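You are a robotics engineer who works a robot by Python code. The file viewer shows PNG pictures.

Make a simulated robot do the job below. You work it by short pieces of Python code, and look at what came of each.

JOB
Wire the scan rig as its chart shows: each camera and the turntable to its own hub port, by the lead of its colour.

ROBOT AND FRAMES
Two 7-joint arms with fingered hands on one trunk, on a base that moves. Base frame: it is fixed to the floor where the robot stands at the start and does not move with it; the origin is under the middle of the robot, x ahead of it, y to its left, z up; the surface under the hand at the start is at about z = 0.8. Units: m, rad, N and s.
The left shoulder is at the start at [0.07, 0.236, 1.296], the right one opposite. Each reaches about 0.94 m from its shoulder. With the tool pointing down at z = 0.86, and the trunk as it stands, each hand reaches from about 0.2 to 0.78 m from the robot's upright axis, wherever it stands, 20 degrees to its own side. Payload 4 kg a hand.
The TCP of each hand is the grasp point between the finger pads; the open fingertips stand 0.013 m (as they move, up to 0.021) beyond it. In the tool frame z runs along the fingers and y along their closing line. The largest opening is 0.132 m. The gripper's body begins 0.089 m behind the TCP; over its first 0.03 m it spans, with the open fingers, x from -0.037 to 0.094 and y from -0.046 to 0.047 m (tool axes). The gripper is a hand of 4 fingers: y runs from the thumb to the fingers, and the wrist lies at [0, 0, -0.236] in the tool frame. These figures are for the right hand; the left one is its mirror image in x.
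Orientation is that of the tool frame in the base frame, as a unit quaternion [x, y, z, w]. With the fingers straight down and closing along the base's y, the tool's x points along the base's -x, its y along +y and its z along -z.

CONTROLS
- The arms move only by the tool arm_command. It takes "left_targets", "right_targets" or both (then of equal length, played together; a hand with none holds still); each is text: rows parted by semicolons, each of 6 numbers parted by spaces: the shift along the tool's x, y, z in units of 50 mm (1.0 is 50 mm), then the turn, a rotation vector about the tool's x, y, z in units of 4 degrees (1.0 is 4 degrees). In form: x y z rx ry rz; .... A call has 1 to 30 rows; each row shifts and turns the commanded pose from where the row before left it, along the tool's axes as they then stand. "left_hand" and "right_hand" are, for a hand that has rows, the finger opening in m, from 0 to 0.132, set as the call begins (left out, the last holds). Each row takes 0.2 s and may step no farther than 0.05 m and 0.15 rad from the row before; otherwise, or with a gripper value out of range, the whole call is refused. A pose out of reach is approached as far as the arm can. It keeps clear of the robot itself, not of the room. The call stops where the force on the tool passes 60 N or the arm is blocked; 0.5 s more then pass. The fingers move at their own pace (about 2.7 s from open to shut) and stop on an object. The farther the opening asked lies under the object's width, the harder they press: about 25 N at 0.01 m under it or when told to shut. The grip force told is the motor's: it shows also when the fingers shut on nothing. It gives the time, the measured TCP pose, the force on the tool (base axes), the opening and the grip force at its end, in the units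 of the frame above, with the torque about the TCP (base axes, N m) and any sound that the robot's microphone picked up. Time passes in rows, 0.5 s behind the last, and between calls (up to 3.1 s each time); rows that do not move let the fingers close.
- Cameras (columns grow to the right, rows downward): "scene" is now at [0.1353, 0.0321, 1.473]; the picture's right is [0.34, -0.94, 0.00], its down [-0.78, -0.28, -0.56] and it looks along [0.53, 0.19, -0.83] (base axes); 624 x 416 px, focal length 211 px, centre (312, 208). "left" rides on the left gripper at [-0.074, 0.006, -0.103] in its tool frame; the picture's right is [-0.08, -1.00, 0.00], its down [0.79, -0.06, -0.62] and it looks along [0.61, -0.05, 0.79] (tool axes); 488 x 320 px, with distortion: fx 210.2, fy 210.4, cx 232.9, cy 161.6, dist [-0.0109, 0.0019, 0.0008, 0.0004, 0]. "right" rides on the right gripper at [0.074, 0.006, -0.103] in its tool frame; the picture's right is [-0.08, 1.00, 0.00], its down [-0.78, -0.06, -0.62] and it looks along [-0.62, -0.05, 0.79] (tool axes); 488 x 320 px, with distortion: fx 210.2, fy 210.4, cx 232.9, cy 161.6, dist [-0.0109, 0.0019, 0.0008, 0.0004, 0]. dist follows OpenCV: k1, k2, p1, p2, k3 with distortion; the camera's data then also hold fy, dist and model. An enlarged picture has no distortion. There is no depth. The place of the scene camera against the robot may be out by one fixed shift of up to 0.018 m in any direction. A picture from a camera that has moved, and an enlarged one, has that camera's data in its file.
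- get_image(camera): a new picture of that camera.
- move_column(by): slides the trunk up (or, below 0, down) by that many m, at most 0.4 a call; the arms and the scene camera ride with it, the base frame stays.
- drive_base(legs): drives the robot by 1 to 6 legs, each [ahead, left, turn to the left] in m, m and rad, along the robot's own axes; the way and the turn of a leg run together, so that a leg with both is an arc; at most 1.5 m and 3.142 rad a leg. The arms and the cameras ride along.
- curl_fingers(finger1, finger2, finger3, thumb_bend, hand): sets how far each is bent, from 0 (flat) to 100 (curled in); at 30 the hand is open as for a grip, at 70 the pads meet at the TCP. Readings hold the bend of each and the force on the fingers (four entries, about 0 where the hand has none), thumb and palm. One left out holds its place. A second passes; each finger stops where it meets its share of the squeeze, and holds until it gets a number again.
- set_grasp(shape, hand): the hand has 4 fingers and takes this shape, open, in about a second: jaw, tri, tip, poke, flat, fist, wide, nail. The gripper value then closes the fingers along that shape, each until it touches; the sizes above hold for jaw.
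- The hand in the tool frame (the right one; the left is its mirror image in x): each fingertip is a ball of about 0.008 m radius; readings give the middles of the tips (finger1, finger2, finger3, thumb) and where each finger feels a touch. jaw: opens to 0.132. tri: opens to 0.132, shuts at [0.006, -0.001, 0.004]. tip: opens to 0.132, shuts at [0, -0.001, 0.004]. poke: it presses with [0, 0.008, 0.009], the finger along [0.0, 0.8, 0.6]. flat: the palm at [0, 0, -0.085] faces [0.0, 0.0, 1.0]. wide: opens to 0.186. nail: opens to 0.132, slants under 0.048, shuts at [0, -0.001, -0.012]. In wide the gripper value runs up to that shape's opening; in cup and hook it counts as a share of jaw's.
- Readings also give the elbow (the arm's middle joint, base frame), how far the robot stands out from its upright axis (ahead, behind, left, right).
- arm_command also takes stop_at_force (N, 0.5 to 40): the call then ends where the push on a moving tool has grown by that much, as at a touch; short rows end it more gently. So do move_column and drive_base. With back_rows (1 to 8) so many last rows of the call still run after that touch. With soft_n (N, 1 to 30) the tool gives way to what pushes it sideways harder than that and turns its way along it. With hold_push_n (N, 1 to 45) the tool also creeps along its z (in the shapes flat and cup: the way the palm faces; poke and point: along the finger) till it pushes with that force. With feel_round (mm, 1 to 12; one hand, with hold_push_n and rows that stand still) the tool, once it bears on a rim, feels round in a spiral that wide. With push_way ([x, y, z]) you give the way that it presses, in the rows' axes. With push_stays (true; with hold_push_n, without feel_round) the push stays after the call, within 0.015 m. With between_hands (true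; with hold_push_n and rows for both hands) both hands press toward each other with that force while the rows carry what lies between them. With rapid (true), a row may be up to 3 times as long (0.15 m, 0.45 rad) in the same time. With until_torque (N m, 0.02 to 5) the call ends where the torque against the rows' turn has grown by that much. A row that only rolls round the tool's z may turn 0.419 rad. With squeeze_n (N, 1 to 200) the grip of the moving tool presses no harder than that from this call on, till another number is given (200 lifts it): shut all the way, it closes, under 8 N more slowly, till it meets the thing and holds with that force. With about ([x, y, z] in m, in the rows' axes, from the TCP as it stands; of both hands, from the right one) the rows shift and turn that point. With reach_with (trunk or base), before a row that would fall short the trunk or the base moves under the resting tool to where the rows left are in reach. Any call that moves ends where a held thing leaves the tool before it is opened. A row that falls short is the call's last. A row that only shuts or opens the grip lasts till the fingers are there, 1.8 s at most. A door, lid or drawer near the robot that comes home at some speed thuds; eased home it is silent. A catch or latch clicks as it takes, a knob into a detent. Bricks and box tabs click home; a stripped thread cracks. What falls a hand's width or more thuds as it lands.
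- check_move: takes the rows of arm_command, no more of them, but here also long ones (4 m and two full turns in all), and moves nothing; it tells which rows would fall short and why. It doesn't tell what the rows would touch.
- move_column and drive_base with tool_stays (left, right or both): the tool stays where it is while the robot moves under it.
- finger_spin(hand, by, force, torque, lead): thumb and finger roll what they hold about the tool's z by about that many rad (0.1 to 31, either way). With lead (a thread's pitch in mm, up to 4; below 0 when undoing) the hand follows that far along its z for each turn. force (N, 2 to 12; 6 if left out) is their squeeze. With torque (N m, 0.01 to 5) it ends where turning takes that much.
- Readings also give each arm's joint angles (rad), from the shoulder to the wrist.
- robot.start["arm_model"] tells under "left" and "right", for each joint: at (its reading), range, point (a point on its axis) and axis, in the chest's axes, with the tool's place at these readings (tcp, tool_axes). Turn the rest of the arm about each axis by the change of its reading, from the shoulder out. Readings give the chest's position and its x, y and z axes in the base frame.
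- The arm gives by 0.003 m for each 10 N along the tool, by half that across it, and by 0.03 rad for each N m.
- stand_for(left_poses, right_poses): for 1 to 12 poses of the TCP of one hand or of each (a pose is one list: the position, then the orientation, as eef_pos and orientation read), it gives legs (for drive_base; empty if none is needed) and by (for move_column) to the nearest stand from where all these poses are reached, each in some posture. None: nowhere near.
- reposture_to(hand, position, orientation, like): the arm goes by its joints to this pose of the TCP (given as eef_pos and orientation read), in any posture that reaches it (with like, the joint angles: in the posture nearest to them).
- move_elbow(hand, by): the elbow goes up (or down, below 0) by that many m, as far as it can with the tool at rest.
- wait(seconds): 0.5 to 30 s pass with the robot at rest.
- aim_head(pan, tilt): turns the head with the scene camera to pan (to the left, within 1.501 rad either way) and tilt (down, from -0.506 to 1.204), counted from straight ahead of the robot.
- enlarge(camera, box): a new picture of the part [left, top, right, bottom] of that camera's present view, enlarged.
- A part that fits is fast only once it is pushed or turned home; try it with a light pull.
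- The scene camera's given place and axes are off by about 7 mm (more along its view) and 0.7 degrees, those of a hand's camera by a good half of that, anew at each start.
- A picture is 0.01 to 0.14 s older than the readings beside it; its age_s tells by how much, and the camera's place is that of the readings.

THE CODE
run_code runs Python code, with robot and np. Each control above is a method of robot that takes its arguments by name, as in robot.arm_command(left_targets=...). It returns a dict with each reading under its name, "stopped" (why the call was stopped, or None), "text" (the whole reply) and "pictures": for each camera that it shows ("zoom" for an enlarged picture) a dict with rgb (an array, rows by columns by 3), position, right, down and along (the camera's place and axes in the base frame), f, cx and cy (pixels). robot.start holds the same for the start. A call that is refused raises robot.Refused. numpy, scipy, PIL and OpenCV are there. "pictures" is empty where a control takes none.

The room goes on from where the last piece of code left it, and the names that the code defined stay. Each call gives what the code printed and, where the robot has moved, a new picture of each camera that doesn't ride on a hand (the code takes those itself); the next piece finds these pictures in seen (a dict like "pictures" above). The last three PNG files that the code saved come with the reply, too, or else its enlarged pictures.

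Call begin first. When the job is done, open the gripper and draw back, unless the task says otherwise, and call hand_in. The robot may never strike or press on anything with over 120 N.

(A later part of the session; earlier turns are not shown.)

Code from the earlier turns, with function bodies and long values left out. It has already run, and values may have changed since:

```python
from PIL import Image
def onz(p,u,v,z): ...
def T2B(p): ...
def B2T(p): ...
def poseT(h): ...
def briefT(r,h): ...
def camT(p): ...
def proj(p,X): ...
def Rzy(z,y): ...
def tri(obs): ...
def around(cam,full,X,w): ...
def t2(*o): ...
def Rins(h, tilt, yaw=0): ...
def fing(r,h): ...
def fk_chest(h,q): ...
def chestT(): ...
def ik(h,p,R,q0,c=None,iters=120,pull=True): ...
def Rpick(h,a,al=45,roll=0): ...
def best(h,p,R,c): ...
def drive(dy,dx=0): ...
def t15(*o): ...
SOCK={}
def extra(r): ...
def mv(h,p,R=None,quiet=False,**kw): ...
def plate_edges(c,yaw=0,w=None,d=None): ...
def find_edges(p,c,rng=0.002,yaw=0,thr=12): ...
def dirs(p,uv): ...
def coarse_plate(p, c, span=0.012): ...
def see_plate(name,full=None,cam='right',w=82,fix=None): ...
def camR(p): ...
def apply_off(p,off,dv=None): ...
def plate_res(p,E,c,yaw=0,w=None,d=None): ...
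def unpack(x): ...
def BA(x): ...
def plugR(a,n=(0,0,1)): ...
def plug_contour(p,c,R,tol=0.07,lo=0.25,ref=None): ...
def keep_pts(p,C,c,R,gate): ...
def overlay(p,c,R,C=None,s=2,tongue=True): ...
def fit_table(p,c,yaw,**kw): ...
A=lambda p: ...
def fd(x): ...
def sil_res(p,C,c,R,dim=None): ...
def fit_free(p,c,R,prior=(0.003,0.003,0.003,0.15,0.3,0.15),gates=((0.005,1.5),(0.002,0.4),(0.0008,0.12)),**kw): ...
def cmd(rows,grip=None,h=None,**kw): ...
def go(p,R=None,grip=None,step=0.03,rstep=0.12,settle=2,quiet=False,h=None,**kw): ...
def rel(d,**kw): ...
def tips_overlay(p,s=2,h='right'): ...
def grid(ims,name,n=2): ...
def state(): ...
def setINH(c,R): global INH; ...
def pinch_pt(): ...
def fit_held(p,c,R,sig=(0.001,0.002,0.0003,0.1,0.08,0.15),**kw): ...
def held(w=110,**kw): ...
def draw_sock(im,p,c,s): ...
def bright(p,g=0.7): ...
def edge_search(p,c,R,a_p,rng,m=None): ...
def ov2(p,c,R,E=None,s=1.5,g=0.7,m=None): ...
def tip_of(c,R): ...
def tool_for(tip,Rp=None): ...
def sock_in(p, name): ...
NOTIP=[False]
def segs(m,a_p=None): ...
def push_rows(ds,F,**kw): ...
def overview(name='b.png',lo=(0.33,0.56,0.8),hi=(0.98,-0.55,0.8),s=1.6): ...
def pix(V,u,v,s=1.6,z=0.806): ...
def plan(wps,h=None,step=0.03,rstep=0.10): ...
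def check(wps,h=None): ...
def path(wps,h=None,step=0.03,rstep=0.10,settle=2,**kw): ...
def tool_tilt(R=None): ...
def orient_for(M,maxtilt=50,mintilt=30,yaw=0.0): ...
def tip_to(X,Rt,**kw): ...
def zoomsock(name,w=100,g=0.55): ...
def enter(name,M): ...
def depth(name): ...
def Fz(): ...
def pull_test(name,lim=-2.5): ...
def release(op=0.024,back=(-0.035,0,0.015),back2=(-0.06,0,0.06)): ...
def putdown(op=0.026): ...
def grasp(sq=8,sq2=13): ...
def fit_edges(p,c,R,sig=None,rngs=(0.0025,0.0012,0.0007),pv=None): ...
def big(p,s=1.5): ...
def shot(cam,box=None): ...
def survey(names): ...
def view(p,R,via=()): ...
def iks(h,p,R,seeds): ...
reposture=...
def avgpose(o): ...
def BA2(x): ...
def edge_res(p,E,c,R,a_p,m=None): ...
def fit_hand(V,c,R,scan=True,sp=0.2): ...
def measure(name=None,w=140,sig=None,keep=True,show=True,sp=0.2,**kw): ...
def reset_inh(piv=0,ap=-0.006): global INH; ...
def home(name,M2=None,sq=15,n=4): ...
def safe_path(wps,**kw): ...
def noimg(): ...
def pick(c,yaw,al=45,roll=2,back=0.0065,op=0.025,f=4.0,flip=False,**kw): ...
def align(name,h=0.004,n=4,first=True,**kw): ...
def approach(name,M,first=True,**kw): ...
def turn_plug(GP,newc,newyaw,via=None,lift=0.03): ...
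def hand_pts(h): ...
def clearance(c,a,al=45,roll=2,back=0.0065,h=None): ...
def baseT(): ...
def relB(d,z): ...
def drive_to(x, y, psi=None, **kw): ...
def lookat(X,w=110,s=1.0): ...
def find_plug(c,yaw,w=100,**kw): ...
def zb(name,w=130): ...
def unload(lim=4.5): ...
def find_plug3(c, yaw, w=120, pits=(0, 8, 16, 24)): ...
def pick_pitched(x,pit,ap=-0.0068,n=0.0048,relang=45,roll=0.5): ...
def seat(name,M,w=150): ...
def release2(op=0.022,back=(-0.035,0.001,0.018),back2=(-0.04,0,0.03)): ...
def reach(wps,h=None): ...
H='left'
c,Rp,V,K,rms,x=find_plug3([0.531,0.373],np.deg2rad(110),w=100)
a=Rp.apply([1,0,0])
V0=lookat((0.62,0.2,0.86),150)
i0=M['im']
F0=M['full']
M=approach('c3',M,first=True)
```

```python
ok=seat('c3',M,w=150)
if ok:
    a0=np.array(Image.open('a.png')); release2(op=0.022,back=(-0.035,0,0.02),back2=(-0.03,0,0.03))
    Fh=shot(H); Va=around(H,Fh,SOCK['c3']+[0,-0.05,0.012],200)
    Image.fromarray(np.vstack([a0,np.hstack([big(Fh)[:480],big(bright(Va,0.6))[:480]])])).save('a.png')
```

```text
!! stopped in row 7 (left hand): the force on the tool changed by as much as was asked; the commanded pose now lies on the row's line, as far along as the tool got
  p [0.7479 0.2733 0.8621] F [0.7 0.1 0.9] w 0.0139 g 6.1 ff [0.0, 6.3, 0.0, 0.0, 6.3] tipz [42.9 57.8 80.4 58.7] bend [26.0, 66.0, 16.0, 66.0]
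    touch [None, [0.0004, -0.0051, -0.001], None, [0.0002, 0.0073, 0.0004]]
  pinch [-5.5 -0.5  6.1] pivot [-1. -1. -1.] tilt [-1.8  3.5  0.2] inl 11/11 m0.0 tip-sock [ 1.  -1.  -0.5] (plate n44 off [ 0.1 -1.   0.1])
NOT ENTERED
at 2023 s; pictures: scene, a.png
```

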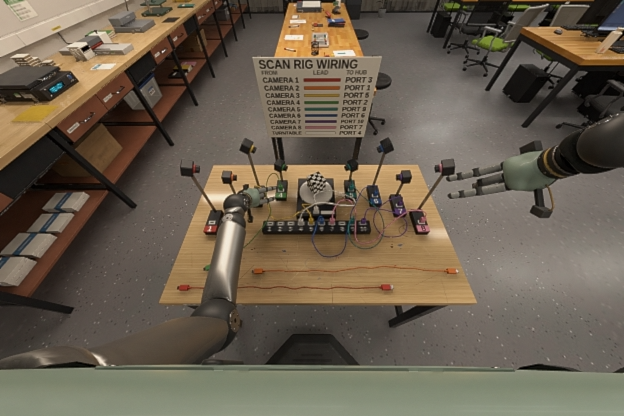

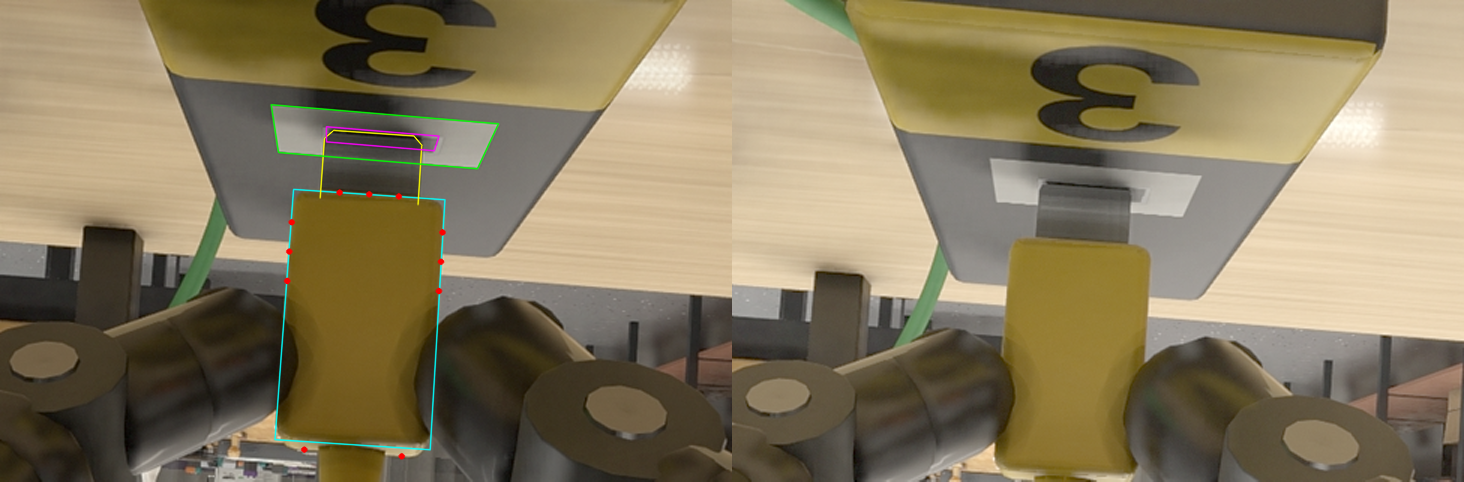

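```python
push_rows([[0.0002,0.0004,0]]*3+[[0,0,0]]*4,3,squeeze_n=15); state()
NOTIP[0]=True; M2=measure('c3',sig=(0.002,0.002,0.001,0.03,0.04,0.1)); NOTIP[0]=False
i0=zoomsock('c3',150)
if M2['d'][2]<-0.0011 and abs(M2['d'][1])<0.0012:
    ok=home('c3',M2); print('snap',ok); i1=zoomsock('c3',150)
    if ok: unload(5.5); state()
else: i1=M2['im']
grid([i0,i1],'a.png')
```

```text
p [0.7485 0.2744 0.8616] F [-0.9  1.1  2.5] w 0.0132 g 15.0 ff [0.0, 14.2, 0.1, 0.0, 14.7] tipz [41.5 58.5 79.9 59. ] bend [27.0, 66.0, 16.0, 66.0]
    touch [None, [-0.0002, -0.0054, 0.0], None, [0.0003, 0.0049, 0.001]]
  pinch [-5.2 -0.5  5.9] pivot [-1.  1. -1.] tilt [-2.4  5.4 -0.5] inl 11/11 m0.0 tip-sock [ 1.5 -0.8 -0.7] (plate n45 off [0.7 0.3 0.4])
at 2025 s; pictures: scene, a.png
```

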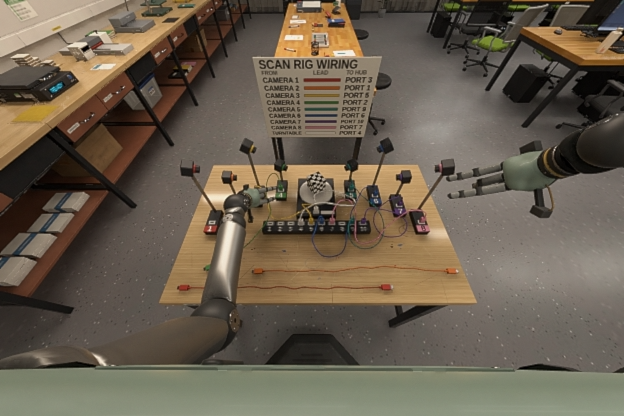

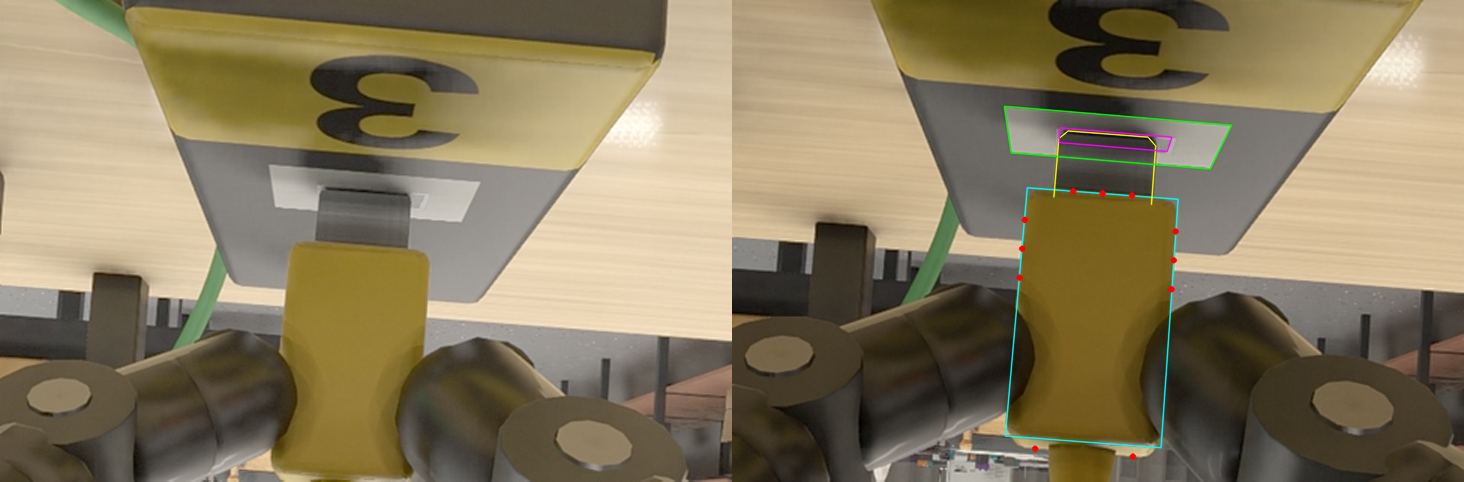

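```python
rel([0,0,0.006],step=0.002,settle=2,quiet=True)
M=align('c3',first=True,h=0.003); grid([M['im'],zoomsock('c3',110)],'a.png',2)
```

```text
pinch [-5.1 -0.4  6. ] pivot [-1. -5. -1.] tilt [-1.9  0.  -0.5] inl 14/17 m0.7 tip-sock [-1.3 -0.2  3.7] (plate n52 off [ 0.3 -0.   0.1])
  pinch [-5.3 -0.4  6. ] pivot [-1. -3. -1.] tilt [-2.1  1.2 -0. ] inl 17/17 m19.1 tip-sock [0.3 0.6 2.7] (plate n52 off [0.8 0.5 0.4])
  tool tilt 49.7
at 2027 s; pictures: scene, a.png
```

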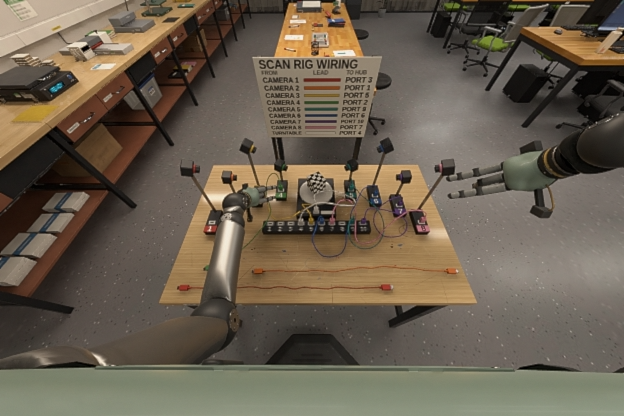

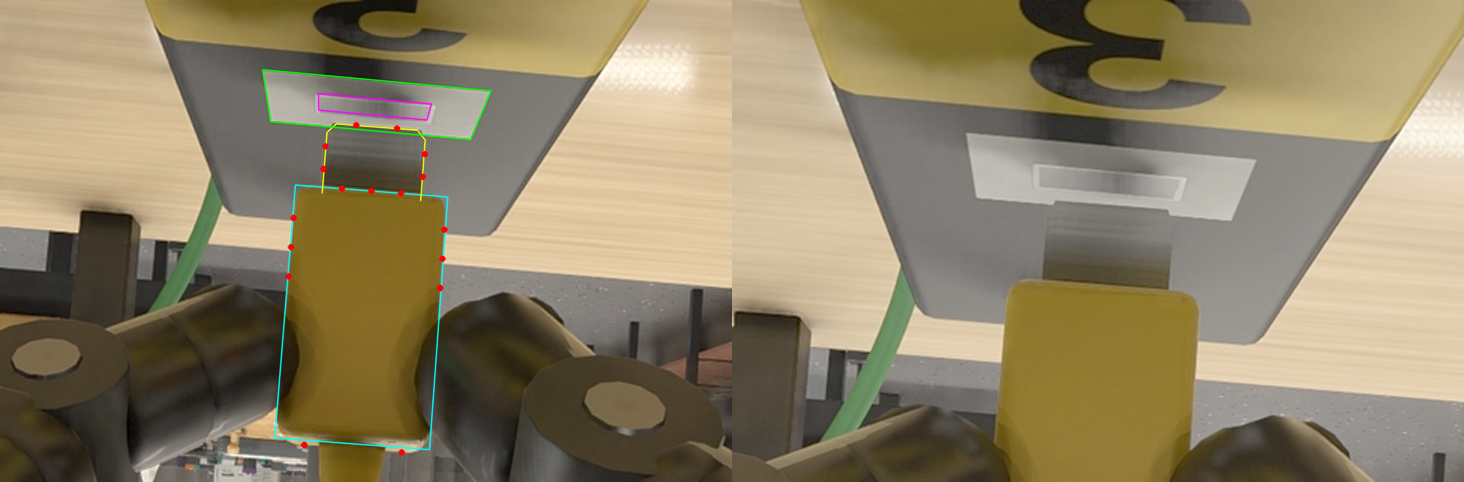

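```python
M['d']=np.array([0.0003,0.0,M['d'][2]])
ok=seat('c3',M,w=150)
if ok:
    a0=np.array(Image.open('a.png')); release2(op=0.022,back=(-0.035,0,0.02),back2=(-0.03,0,0.03))
    Fh=shot(H); Va=around(H,Fh,SOCK['c3']+[0,-0.05,0.012],200)
    Image.fromarray(np.vstack([a0,np.hstack([big(Fh)[:480],big(bright(Va,0.6))[:480]])])).save('a.png')
```

```text
!! stopped in row 7 (left hand): the force on the tool changed by as much as was asked; the commanded pose now lies on the row's line, as far along as the tool got
  p [0.7488 0.2762 0.8609] F [ 0.6  0.4 -0.7] w 0.0125 g 11.1 ff [0.0, 10.5, 0.0, 0.0, 10.5] tipz [41.5 57.4 79.8 58.4] bend [26.0, 66.0, 16.0, 66.0]
    touch [None, [-0.0005, -0.0064, -0.0004], None, [-0.0005, 0.0066, 0.0011]]
  pinch [-5.5 -0.7  6. ] pivot [-1. -1. -1.] tilt [-1.8  3.2 -0.4] inl 11/11 m0.0 tip-sock [ 1.6  0.2 -2.2] (plate n45 off [0.  0.8 0.5])
  plumb [0.2 0.  0. ]
  !! heard: snap
  p [0.7496 0.2749 0.8518] F [-2.5  0.3 11.9] w 0.0137 g 15.1 ff [0.1, 16.4, 0.1, 0.1, 16.6] tipz [32.2 49.4 70.9 49.3] bend [27.0, 67.0, 16.0, 66.0]
    touch [None, [-0.0004, -0.0056, 0.0003], None, [-0.0002, 0.0065, -0.0006]]
  p [0.7496 0.275  0.8516] F [-2.3  0.9 13.9] w 0.0137 g 15.4 ff [0.1, 16.5, 0.0, 0.1, 16.7] tipz [31.8 49.2 70.6 49.1] bend [27.0, 67.0, 16.0, 66.0]
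    touch [None, [-0.001, -0.0056, 0.0003], None, [0.0001, 0.007, 0.0002]]
snap True
  p [0.7495 0.2749 0.8523] F [1.3 0.6 4.9] w 0.0136 g 15.4 ff [0.0, 15.6, 0.0, 0.1, 15.5] tipz [32.6 49.  71.2 49.8] bend [27.0, 67.0, 16.0, 66.0]
    touch [None, [-0.0003, -0.0049, -0.0011], None, [0.0005, 0.0062, 0.0008]]
  p [0.7498 0.2756 0.8542] F [0.1 0.9 0.4] w 0.0218 g 0.0 ff [0.1, 0.1, 0.0, 0.0, 0.1] tipz [45.9 50.4 79.  51.1] bend [1.0, 63.0, 3.0, 64.0]
  p [0.7156 0.2749 0.8693] F [-0.2  0.3  0.2] w 0.0223 g 0.1 ff [0.0, 0.1, 0.1, 0.0, 0.0] tipz [61.1 65.5 94.  66.2] bend [1.0, 63.0, 3.0, 64.0]
  p [0.6847 0.2757 0.8993] F [-0.2 -0.4  0.9] w 0.0223 g 0.1 ff [0.0, 0.1, 0.1, 0.0, 0.0] tipz [ 91.1  95.5 124.   96.2] bend [1.0, 63.0, 3.0, 64.0]
at 2044 s; pictures: scene, a.png
```

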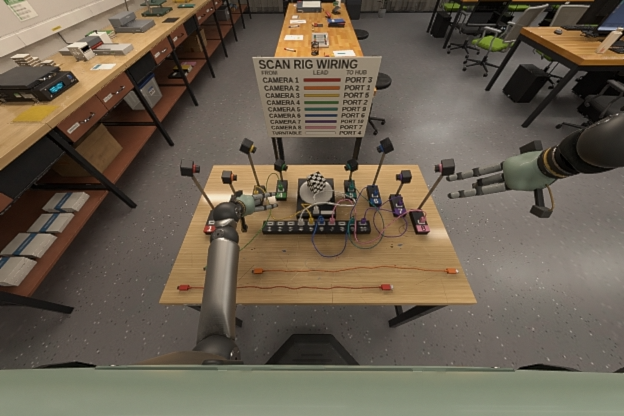

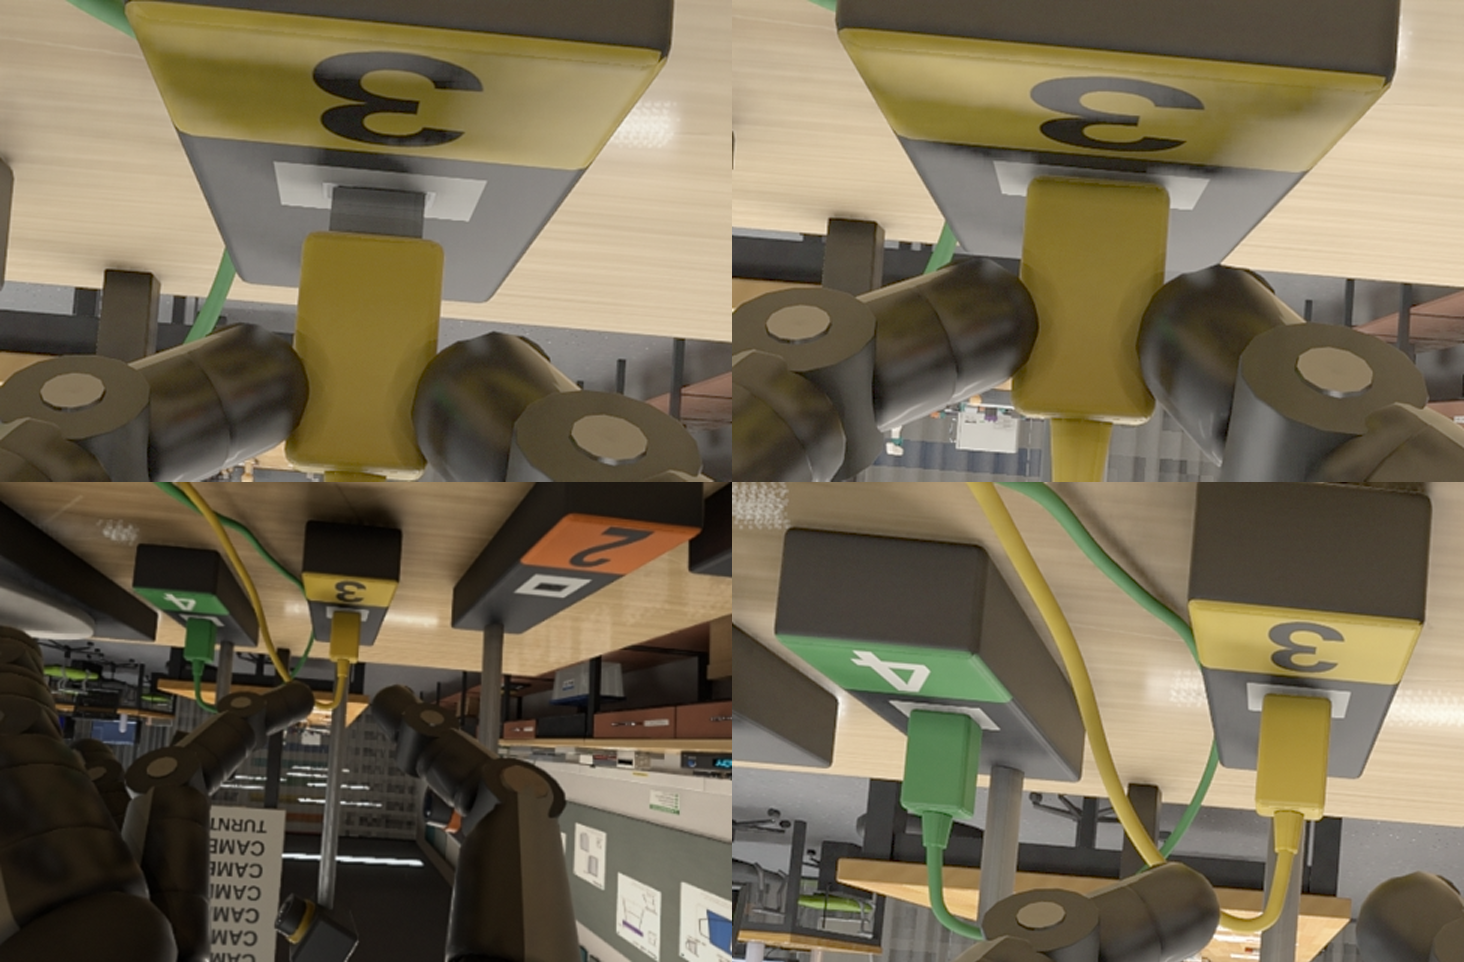

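```python
safe_path([((0.64,0.28,0.99),Rins(H,48))],step=0.012,stop_at_force=4)
safe_path([((0.58,0.28,1.10),Rins(H,48)),((0.60,0.30,1.24),Rins(H,55))],step=0.02)
reposture('left',(0.56,0.31,1.26),Rins(H,45),[2.3,1.1,-2.0,2.2,-1.1,-0.3,1.1])
safe_path([(relB((0.50,0.46),1.18),Rins(H,25))])
drive_to(0.01,0.22,psi=0.0)
OV=overview(); noimg()
```

```text
t 2048.1 left T [0.6403 0.281  0.9884] y [ 0.003 -1.     0.002] z [ 0.747  0.001 -0.665] F [-0.3  0.5 -0.1] w 0.0223 g 0.1 stop None
   q [0.007, -0.169, 0.162, 1.939, -0.021, -1.089, -1.78] elbow [0.12 0.21 1.06]
t 2051.6 left T [0.5995 0.2992 1.2399] y [ 0.001 -1.    -0.001] z [ 0.819  0.002 -0.574] F [ 0.4  0.5 -0.9] w 0.0223 g 0.0 stop None
   q [0.298, -0.101, 0.141, 2.382, 0.058, -1.714, -1.798] elbow [0.22 0.23 1.08]
t 2057.2 left T [0.5602 0.3105 1.2609] y [ 0.    -1.     0.002] z [ 0.706 -0.001 -0.708] F [-0.5  0.2  0.4] w 0.0223 g 0.0 stop None
   q [2.272, 1.147, -1.981, 2.391, -1.248, -0.377, 1.192]
t 2059.9 left T [0.5138 0.4848 1.1817] y [-0.003 -1.     0.001] z [ 0.421 -0.002 -0.907] F [ 0.2 -0.1 -0.1] w 0.0223 g 0.1 stop None
   q [2.187, 1.517, -1.967, 2.063, -1.372, -0.094, 0.536] elbow [0.13 0.61 1.42]
base (array([0.0084, 0.2185]), 0.0030000000000000027) None [0.53, 0.288, 0.653, 0.649]
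at 2062 s; pictures: scene, b.png, a.png
```

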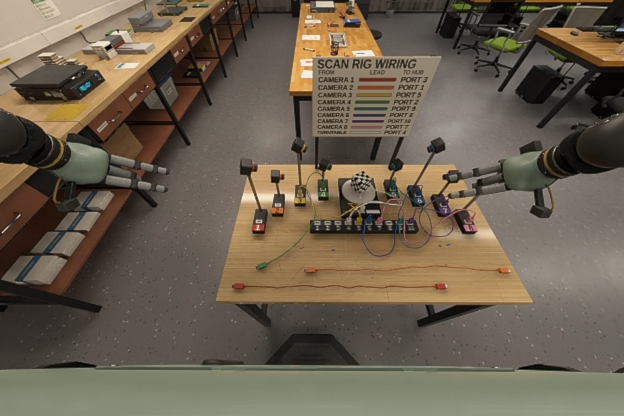

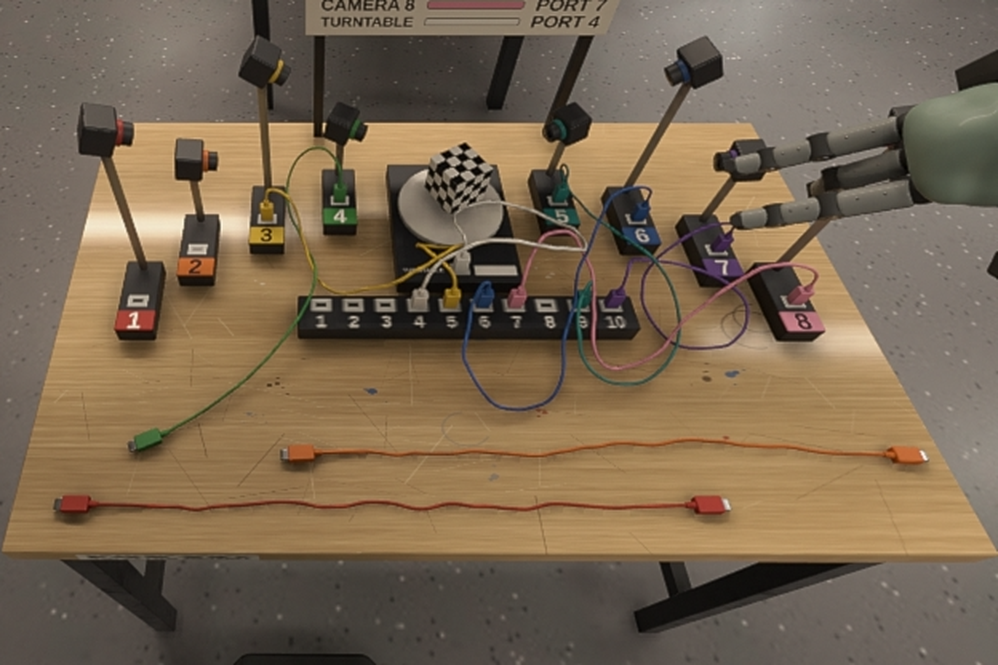

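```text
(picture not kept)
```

```python
print(pix(OV,708,504),pix(OV,147,439),pix(OV,300,453),pix(OV,906,455),pix(OV,75,504))
H='right'; drive_to(0.01,0.38,psi=0.0)
safe_path([((0.42,-0.14,1.02),Rpick(H,[0,-1,0],15,0)),((0.366,-0.21,0.90),Rpick(H,[0,-1,0],45,0.5))])
Fh=shot(H); c,Rp,V,K,rms=find_plug([0.365,-0.232],-np.pi/2,w=100); a=Rp.apply([1,0,0]); print(c,np.rad2deg(np.arctan2(a[1],a[0])),rms,len(K)); i0=ov2(V,c,Rp,K)
grid([i0],'a.png',1)
assert len(K)>=21 and rms<0.15
GP=pick(c,np.arctan2(a[1],a[0]),al=45,roll=0.5,op=0.024,back=0.007)
M=grasp(); grid([i0,M['im']],'a.png',1)
```

```text
[ 0.3633 -0.237   0.806 ] [0.4371 0.4096 0.806 ] [0.4206 0.226  0.806 ] [ 0.4204 -0.4915  0.806 ] [0.3612 0.4805 0.806 ]
base (array([0.0167, 0.3785]), -0.0040000000000000036) None [0.531, 0.288, 0.652, 0.649]
t 2069.3 right T [ 0.3641 -0.2104  0.8981] y [-1.    -0.005  0.009] z [-0.003 -0.705 -0.709] F [ 0.8 -0.5  0.3] w 0.0239 g 0.1 stop None
   q [1.374, 1.058, -2.265, 1.735, -1.34, -0.803, -0.644] elbow [ 0.26 -0.14  1.34]
[ 0.3658 -0.2316  0.806 ] -89.34267307845678 0.12320724313696733 25
plug [ 0.3658 -0.2316  0.806 ] yaw -89.4
  !! stopped in row 9 (right hand): the force on the tool changed by as much as was asked; the commanded pose now lies on the row's line, as far along as the tool got
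  p [ 0.3673 -0.2189  0.8146] F [-0.9  0.2  2.8] w 0.0249 g 0.1 ff [0.0, 0.0, 0.0, 0.1, 2.5] tipz [37.   9.7  3.1 12.6] bend [3.0, 63.0, 7.0, 63.0]
    touch [None, None, None, [-0.006, -0.0028, 0.0112]]
  pinch before closing [-7.5  0.2  5.1] rms 0.04
  p [ 0.3679 -0.2206  0.8141] F [ 1.  -0.3  2.1] w 0.0146 g 8.1 ff [0.1, 6.8, 0.0, 0.0, 9.3] tipz [28.7  9.8 -4.4 11. ] bend [22.0, 66.0, 18.0, 66.0]
    touch [None, [0.0001, -0.0055, -0.0002], None, [-0.0021, 0.0051, 0.0046]]
  p [ 0.3686 -0.2194  0.8334] F [-0.4  0.2  0.2] w 0.0143 g 5.4 ff [0.0, 5.5, 0.1, 0.0, 5.5] tipz [47.7 29.1 17.2 29.4] bend [25.0, 66.0, 16.0, 66.0]
    touch [None, [0.0012, -0.0052, 0.0004], None, [0.0006, 0.007, 0.0002]]
  pinch [-7.8 -0.4  6.5] pivot [-0. -1.  0.] tilt [-69.6 -69.5  70.2] inl 19/19 m1.7
  rel. table [-0.2 -0.6 -0.1]
at 2081 s; pictures: scene, a.png
```

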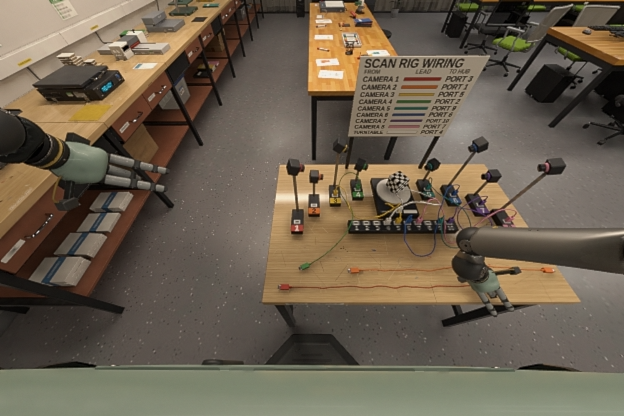

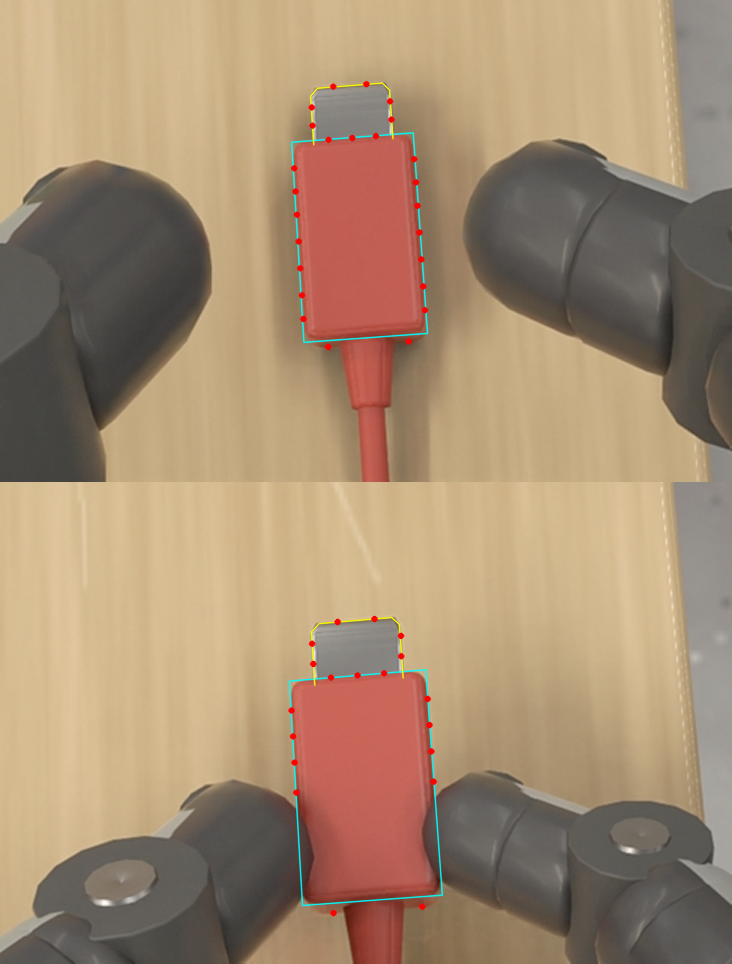

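```python
safe_path([((0.37,-0.205,0.90),poseT(H)[1]),((0.41,-0.10,1.02),Rpick(H,[-0.3,-0.95,0],10,0)),((0.47,0.03,1.06),Rins(H,20)),((0.55,0.115,1.0),Rins(H,45))],step=0.015,rstep=0.08); state()
V0=lookat((0.55,0.16,0.88),130); Fh=shot(H); grid([big(V0,1.2),big(Fh,1.56)],'a.png',1)
```

```text
t 2090.8 right T [0.5488 0.1163 1.0002] y [-0.003  1.     0.003] z [ 0.711  0.004 -0.703] F [-0.3  0.1  0.7] w 0.0137 g 5.7 stop None
   q [1.344, 1.173, -1.951, 2.222, -0.347, -0.96, 0.435] elbow [ 0.24 -0.17  1.34]
  p [0.5488 0.1163 1.0002] F [-0.3  0.1  0.7] w 0.0137 g 5.7 ff [0.0, 5.3, 0.0, 0.0, 5.2] tipz [181.8 196.7 217.2 196.8] bend [27.0, 66.0, 15.0, 66.0]
    touch [None, [0.0008, -0.0055, -0.0006], None, [0.0004, 0.0074, 0.0001]]
at 2091 s; pictures: scene, a.png
```

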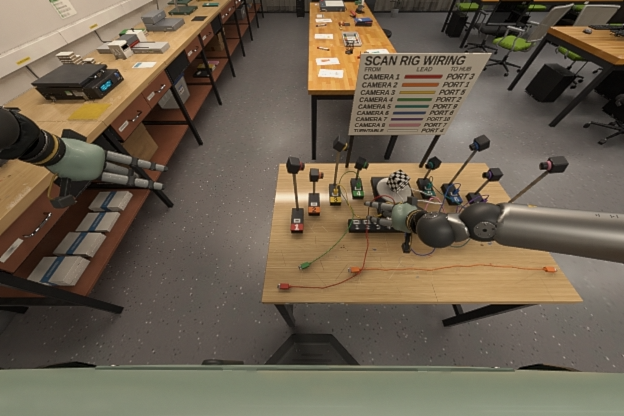

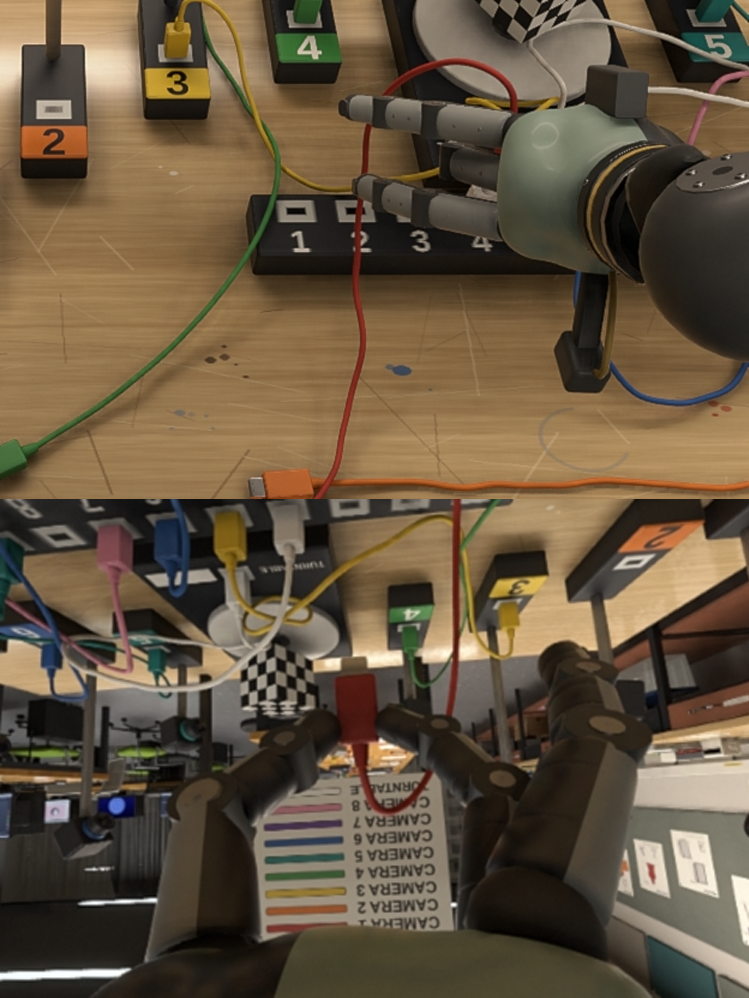

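```python
safe_path([((0.53,0.27,1.02),Rins(H,42)),((0.56,0.27,0.97),Rins(H,45))],step=0.012); F0=shot(H); V0=lookat((0.55,0.18,0.88),130)
safe_path([((0.585,0.22,0.925),Rins(H,46)),((0.595,0.16,0.91),Rins(H,46))],step=0.01,stop_at_force=4); state()
V1=lookat((0.55,0.16,0.88),130); Fh=shot(H); grid([V0['rgb'],big(F0,1.3),V1['rgb'],big(Fh,1.3)],'a.png',2)
```

```text
t 2095.8 right T [0.5587 0.2689 0.9705] y [-0.003  1.    -0.005] z [ 0.706 -0.001 -0.708] F [ 0.6 -0.3 -0.1] w 0.0129 g 6.3 stop None
   q [1.381, 0.543, -1.96, 2.025, -0.983, -1.131, 1.286] elbow [ 0.39 -0.01  1.32]
t 2101.8 right T [0.5961 0.1593 0.9105] y [-0.001  1.     0.003] z [ 0.716  0.003 -0.698] F [ 0.1  0.6 -0.3] w 0.0129 g 5.9 stop None
   q [1.395, 0.801, -2.26, 1.904, -0.086, -0.944, 0.529] elbow [ 0.33 -0.09  1.33]
  p [0.5961 0.1593 0.9105] F [ 0.1  0.6 -0.3] w 0.0129 g 5.9 ff [0.0, 5.9, 0.1, 0.0, 5.9] tipz [ 92.  107.  128.1 107.2] bend [27.0, 66.0, 14.0, 67.0]
    touch [None, [0.0002, -0.0055, 0.0001], None, [0.0006, 0.0069, -0.0005]]
at 2102 s; pictures: scene, a.png
```

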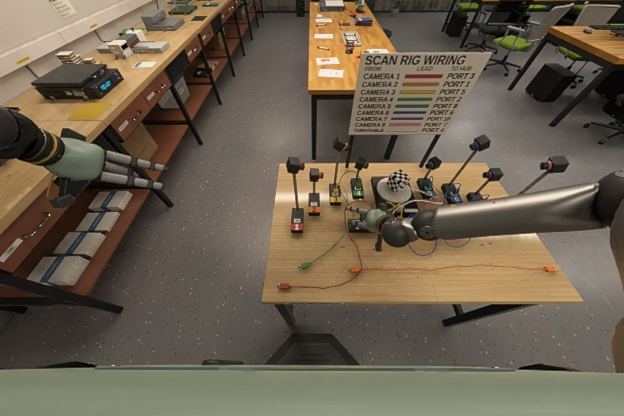

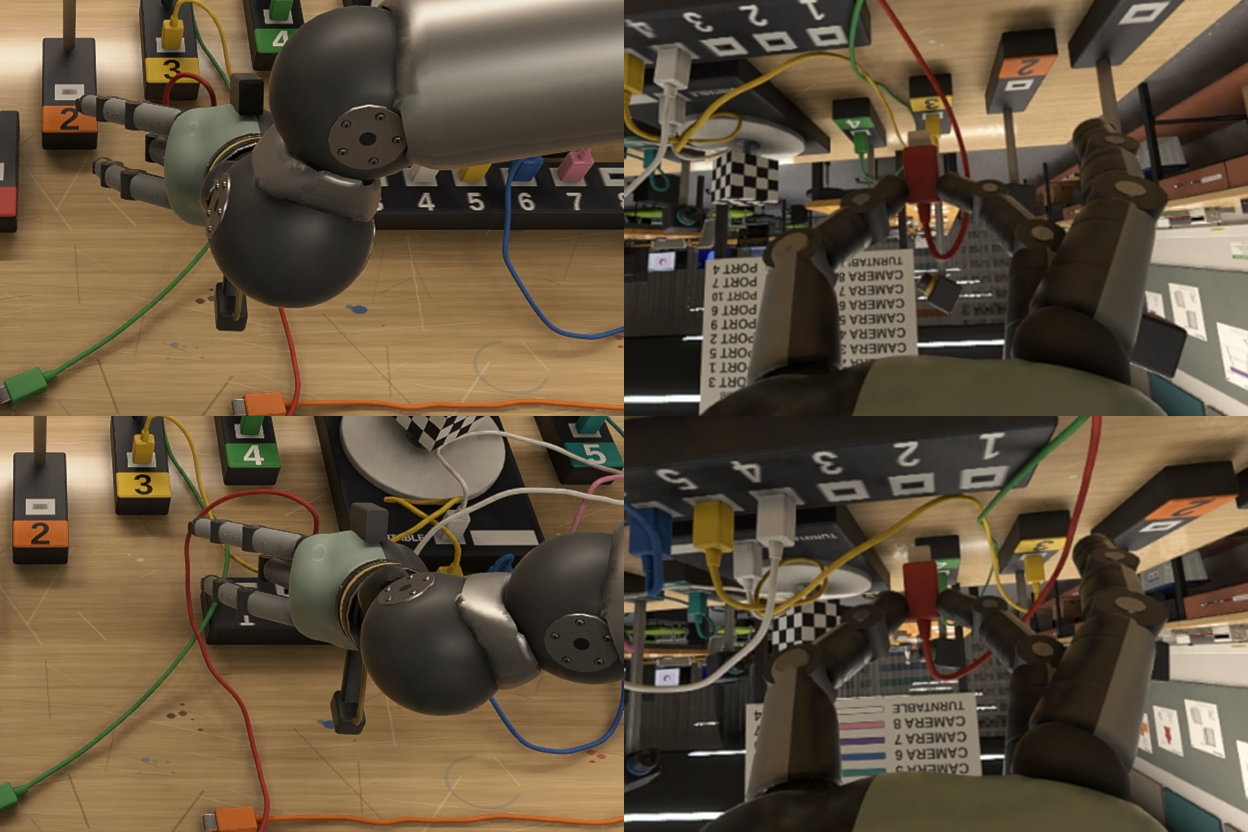

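```python
safe_path([((0.603,0.118,0.903),Rins(H,46))],step=0.008,stop_at_force=4); state()
M=measure('p3',sp=0.1); i0=M['im']; F0=M['full']
M=approach('p3',M,first=True)
grid([i0,big(lookat((0.58,0.18,0.86),110),1.2),M['im'],big(M['full'])],'a.png',2)
```

```text
t 2104.2 right T [0.6011 0.1179 0.9017] y [ 0.003  1.    -0.001] z [ 0.722 -0.003 -0.692] F [0.  0.  0.5] w 0.0132 g 6.3 stop None
   q [1.309, 0.913, -2.19, 1.857, 0.024, -0.852, 0.346] elbow [ 0.3  -0.12  1.31]
  p [0.6011 0.1179 0.9017] F [0.  0.  0.5] w 0.0132 g 6.3 ff [0.1, 5.9, 0.1, 0.0, 5.9] tipz [ 82.8  98.2 119.   98.5] bend [27.0, 66.0, 14.0, 67.0]
    touch [None, [0.0005, -0.0058, 0.0002], None, [0.0007, 0.0081, -0.0005]]
  pinch [-8.3 -0.4  6.5] pivot [-1. -5.  0.] tilt [-0.5 -3.4  0.4] inl 17/19 m2.7 tip-sock [-3.9  3.2 35.4] (plate n0 off [0. 0. 0.])
  p [0.6025 0.114  0.8768] F [ 0.4  0.2 -0.3] w 0.0134 g 5.7 ff [0.0, 6.0, 0.1, 0.1, 6.0] tipz [57.8 73.7 96.  74.3] bend [27.0, 66.0, 14.0, 66.0]
    touch [None, [0.0013, -0.0046, 0.0008], None, [0.0003, 0.0072, 0.0003]]
  pinch [-7.9  0.1  6.2] pivot [-1. -8.  1.] tilt [-0.4 -2.9  1.3] inl 15/19 m0.5 tip-sock [-3.4 -0.9 11.4] (plate n52 off [ 1.1  0.2 -0.1])
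  pinch [-8.   0.2  6.4] pivot [-0. -7.  2.] tilt [ 0.2 -1.7  0.4] inl 16/19 m23.9 tip-sock [ 0.8 -0.1  3.7] (plate n52 off [ 1.5  1.1 -0.2])
  tool tilt 50.0
at 2107 s; pictures: scene, a.png
```

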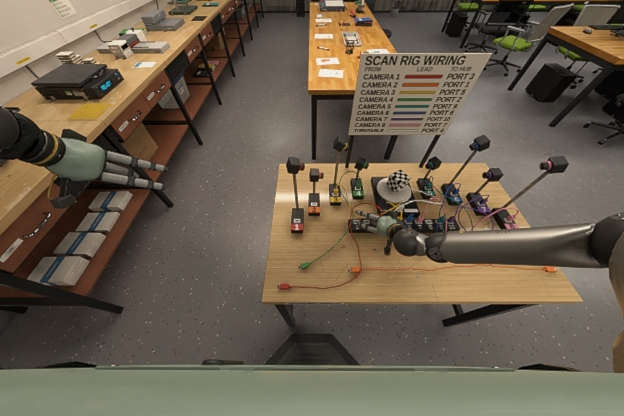

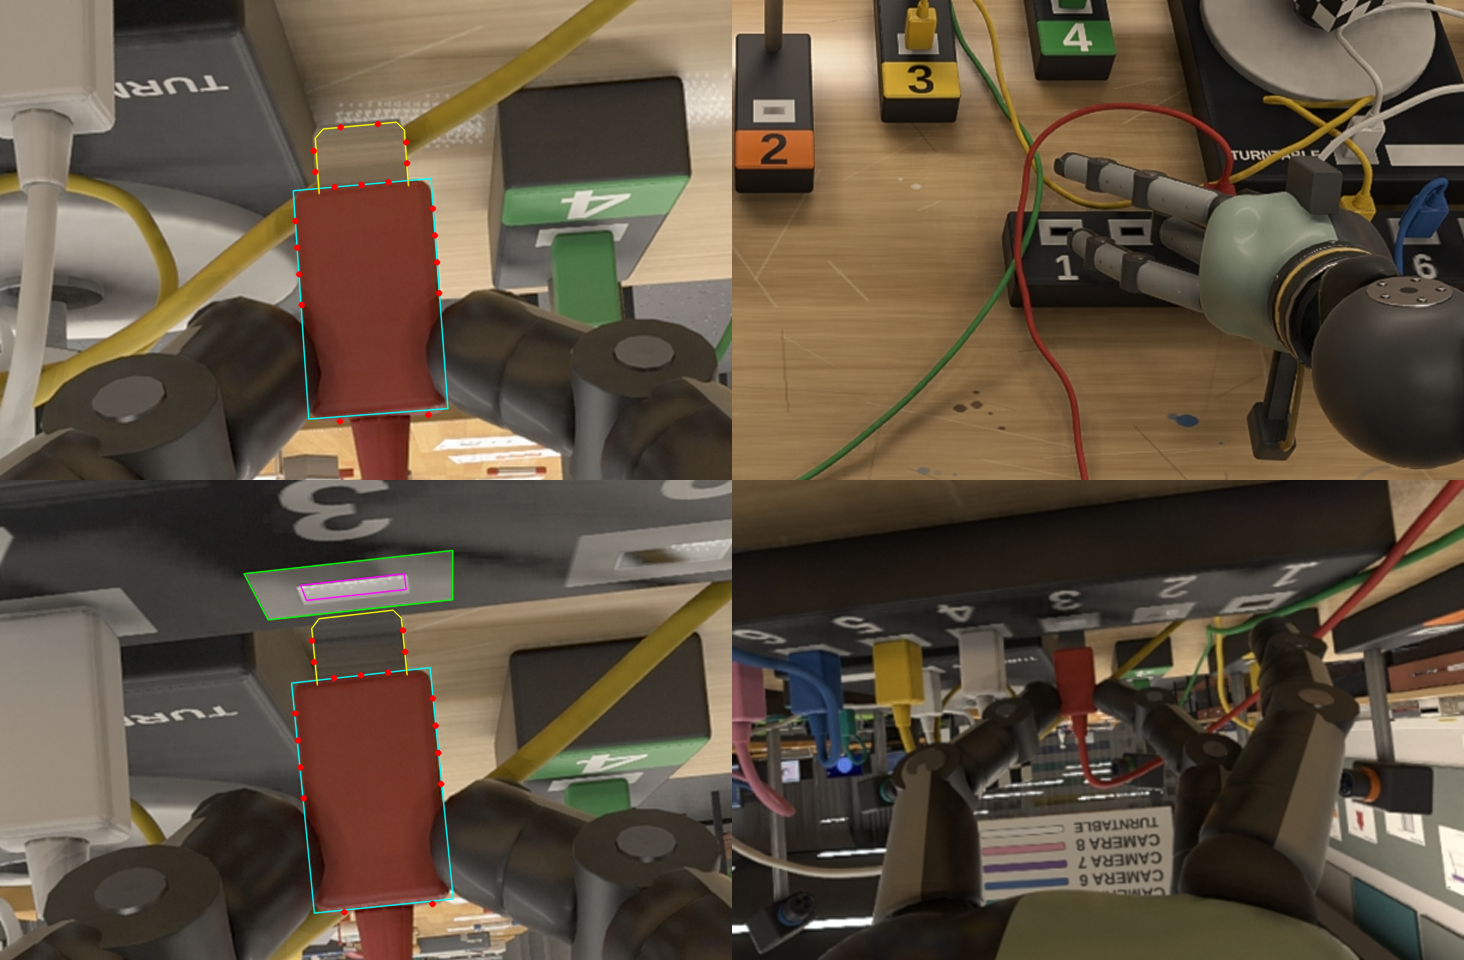

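```python
def finish(name,M,w=190,look=None,wz=150,**kw):
    M['d']=M['d']*[0.7,0.6,1]
    ok=seat(name,M,w=w)
    if ok:
        a0=np.array(Image.open('a.png')); release2(**kw)
        Fh=shot(H); Va=around(H,Fh,SOCK[look or name]+[0,0,0.012],wz)
        Image.fromarray(np.vstack([a0,np.hstack([big(Fh)[:480],big(bright(Va,0.6))[:480]])])).save('a.png')
    return ok
ok=finish('p3',M,look='p4')
```

```text
!! stopped in row 8 (right hand): the force on the tool changed by as much as was asked; the commanded pose now lies on the row's line, as far along as the tool got
  p [0.6055 0.1144 0.8628] F [-0.9  0.2  0.4] w 0.0144 g 9.1 ff [0.0, 8.7, 0.1, 0.0, 8.5] tipz [45.2 59.9 83.6 60. ] bend [27.0, 66.0, 14.0, 66.0]
    touch [None, [0.0004, -0.0054, -0.0004], None, [0.0003, 0.0068, 0.0005]]
  pinch [-7.8 -0.4  6.3] pivot [-2. -5.  0.] tilt [-1.6  0.7 -0.8] inl 13/13 m0.0 tip-sock [ 1.4  0.3 -1.8] (plate n45 off [ 1.4  0.2 -0.4])
  plumb [-0.5  0.1  0. ]
  !! heard: snap
  p [0.606  0.1146 0.854 ] F [-1.2 -1.4 10.7] w 0.0147 g 14.7 ff [1.6, 15.0, 0.0, 0.1, 16.0] tipz [35.4 52.4 75.5 50.3] bend [26.0, 67.0, 14.0, 66.0]
    touch [[0.0045, 0.0018, 0.003], [0.0006, -0.0057, 0.0002], None, [-0.0001, 0.0061, -0.0002]]
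  p [0.6059 0.1146 0.8536] F [-2.  -1.  14.7] w 0.0147 g 15.0 ff [2.0, 15.1, 0.0, 0.0, 16.6] tipz [35.2 52.1 75.4 49.8] bend [26.0, 67.0, 14.0, 66.0]
    touch [[0.0045, 0.0016, 0.0036], [0.001, -0.0061, 0.0007], None, [-0.0006, 0.0064, 0.0]]
snap True
  p [0.6058 0.1147 0.8545] F [1.4 0.2 2.3] w 0.0146 g 15.0 ff [0.6, 14.8, 0.0, 0.0, 14.2] tipz [35.7 52.9 75.7 50.8] bend [26.0, 67.0, 14.0, 66.0]
    touch [[0.0046, -0.0002, 0.0034], [0.0011, -0.0059, 0.0006], None, [-0.0008, 0.006, -0.0005]]
  p [0.6033 0.1154 0.8547] F [ 1.2 -0.2  2.1] w 0.0206 g 0.1 ff [1.6, 0.1, 0.0, 0.1, 0.1] tipz [37.1 51.7 76.1 50.9] bend [25.0, 65.0, 14.0, 64.0]
    touch [[0.0051, 0.0016, 0.0044], None, None, None]
  p [0.57   0.116  0.8722] F [-0.4 -0.2  0.1] w 0.0214 g 0.1 ff [0.0, 0.0, 0.0, 0.1, 0.0] tipz [63.9 68.7 97.2 68.4] bend [2.0, 63.0, 3.0, 64.0]
  p [0.529  0.1154 0.903 ] F [-0.   0.2  0.9] w 0.0214 g 0.1 ff [0.0, 0.1, 0.0, 0.0, 0.0] tipz [ 94.7  99.5 128.   99.2] bend [2.0, 63.0, 3.0, 64.0]
at 2125 s; pictures: scene, a.png
```

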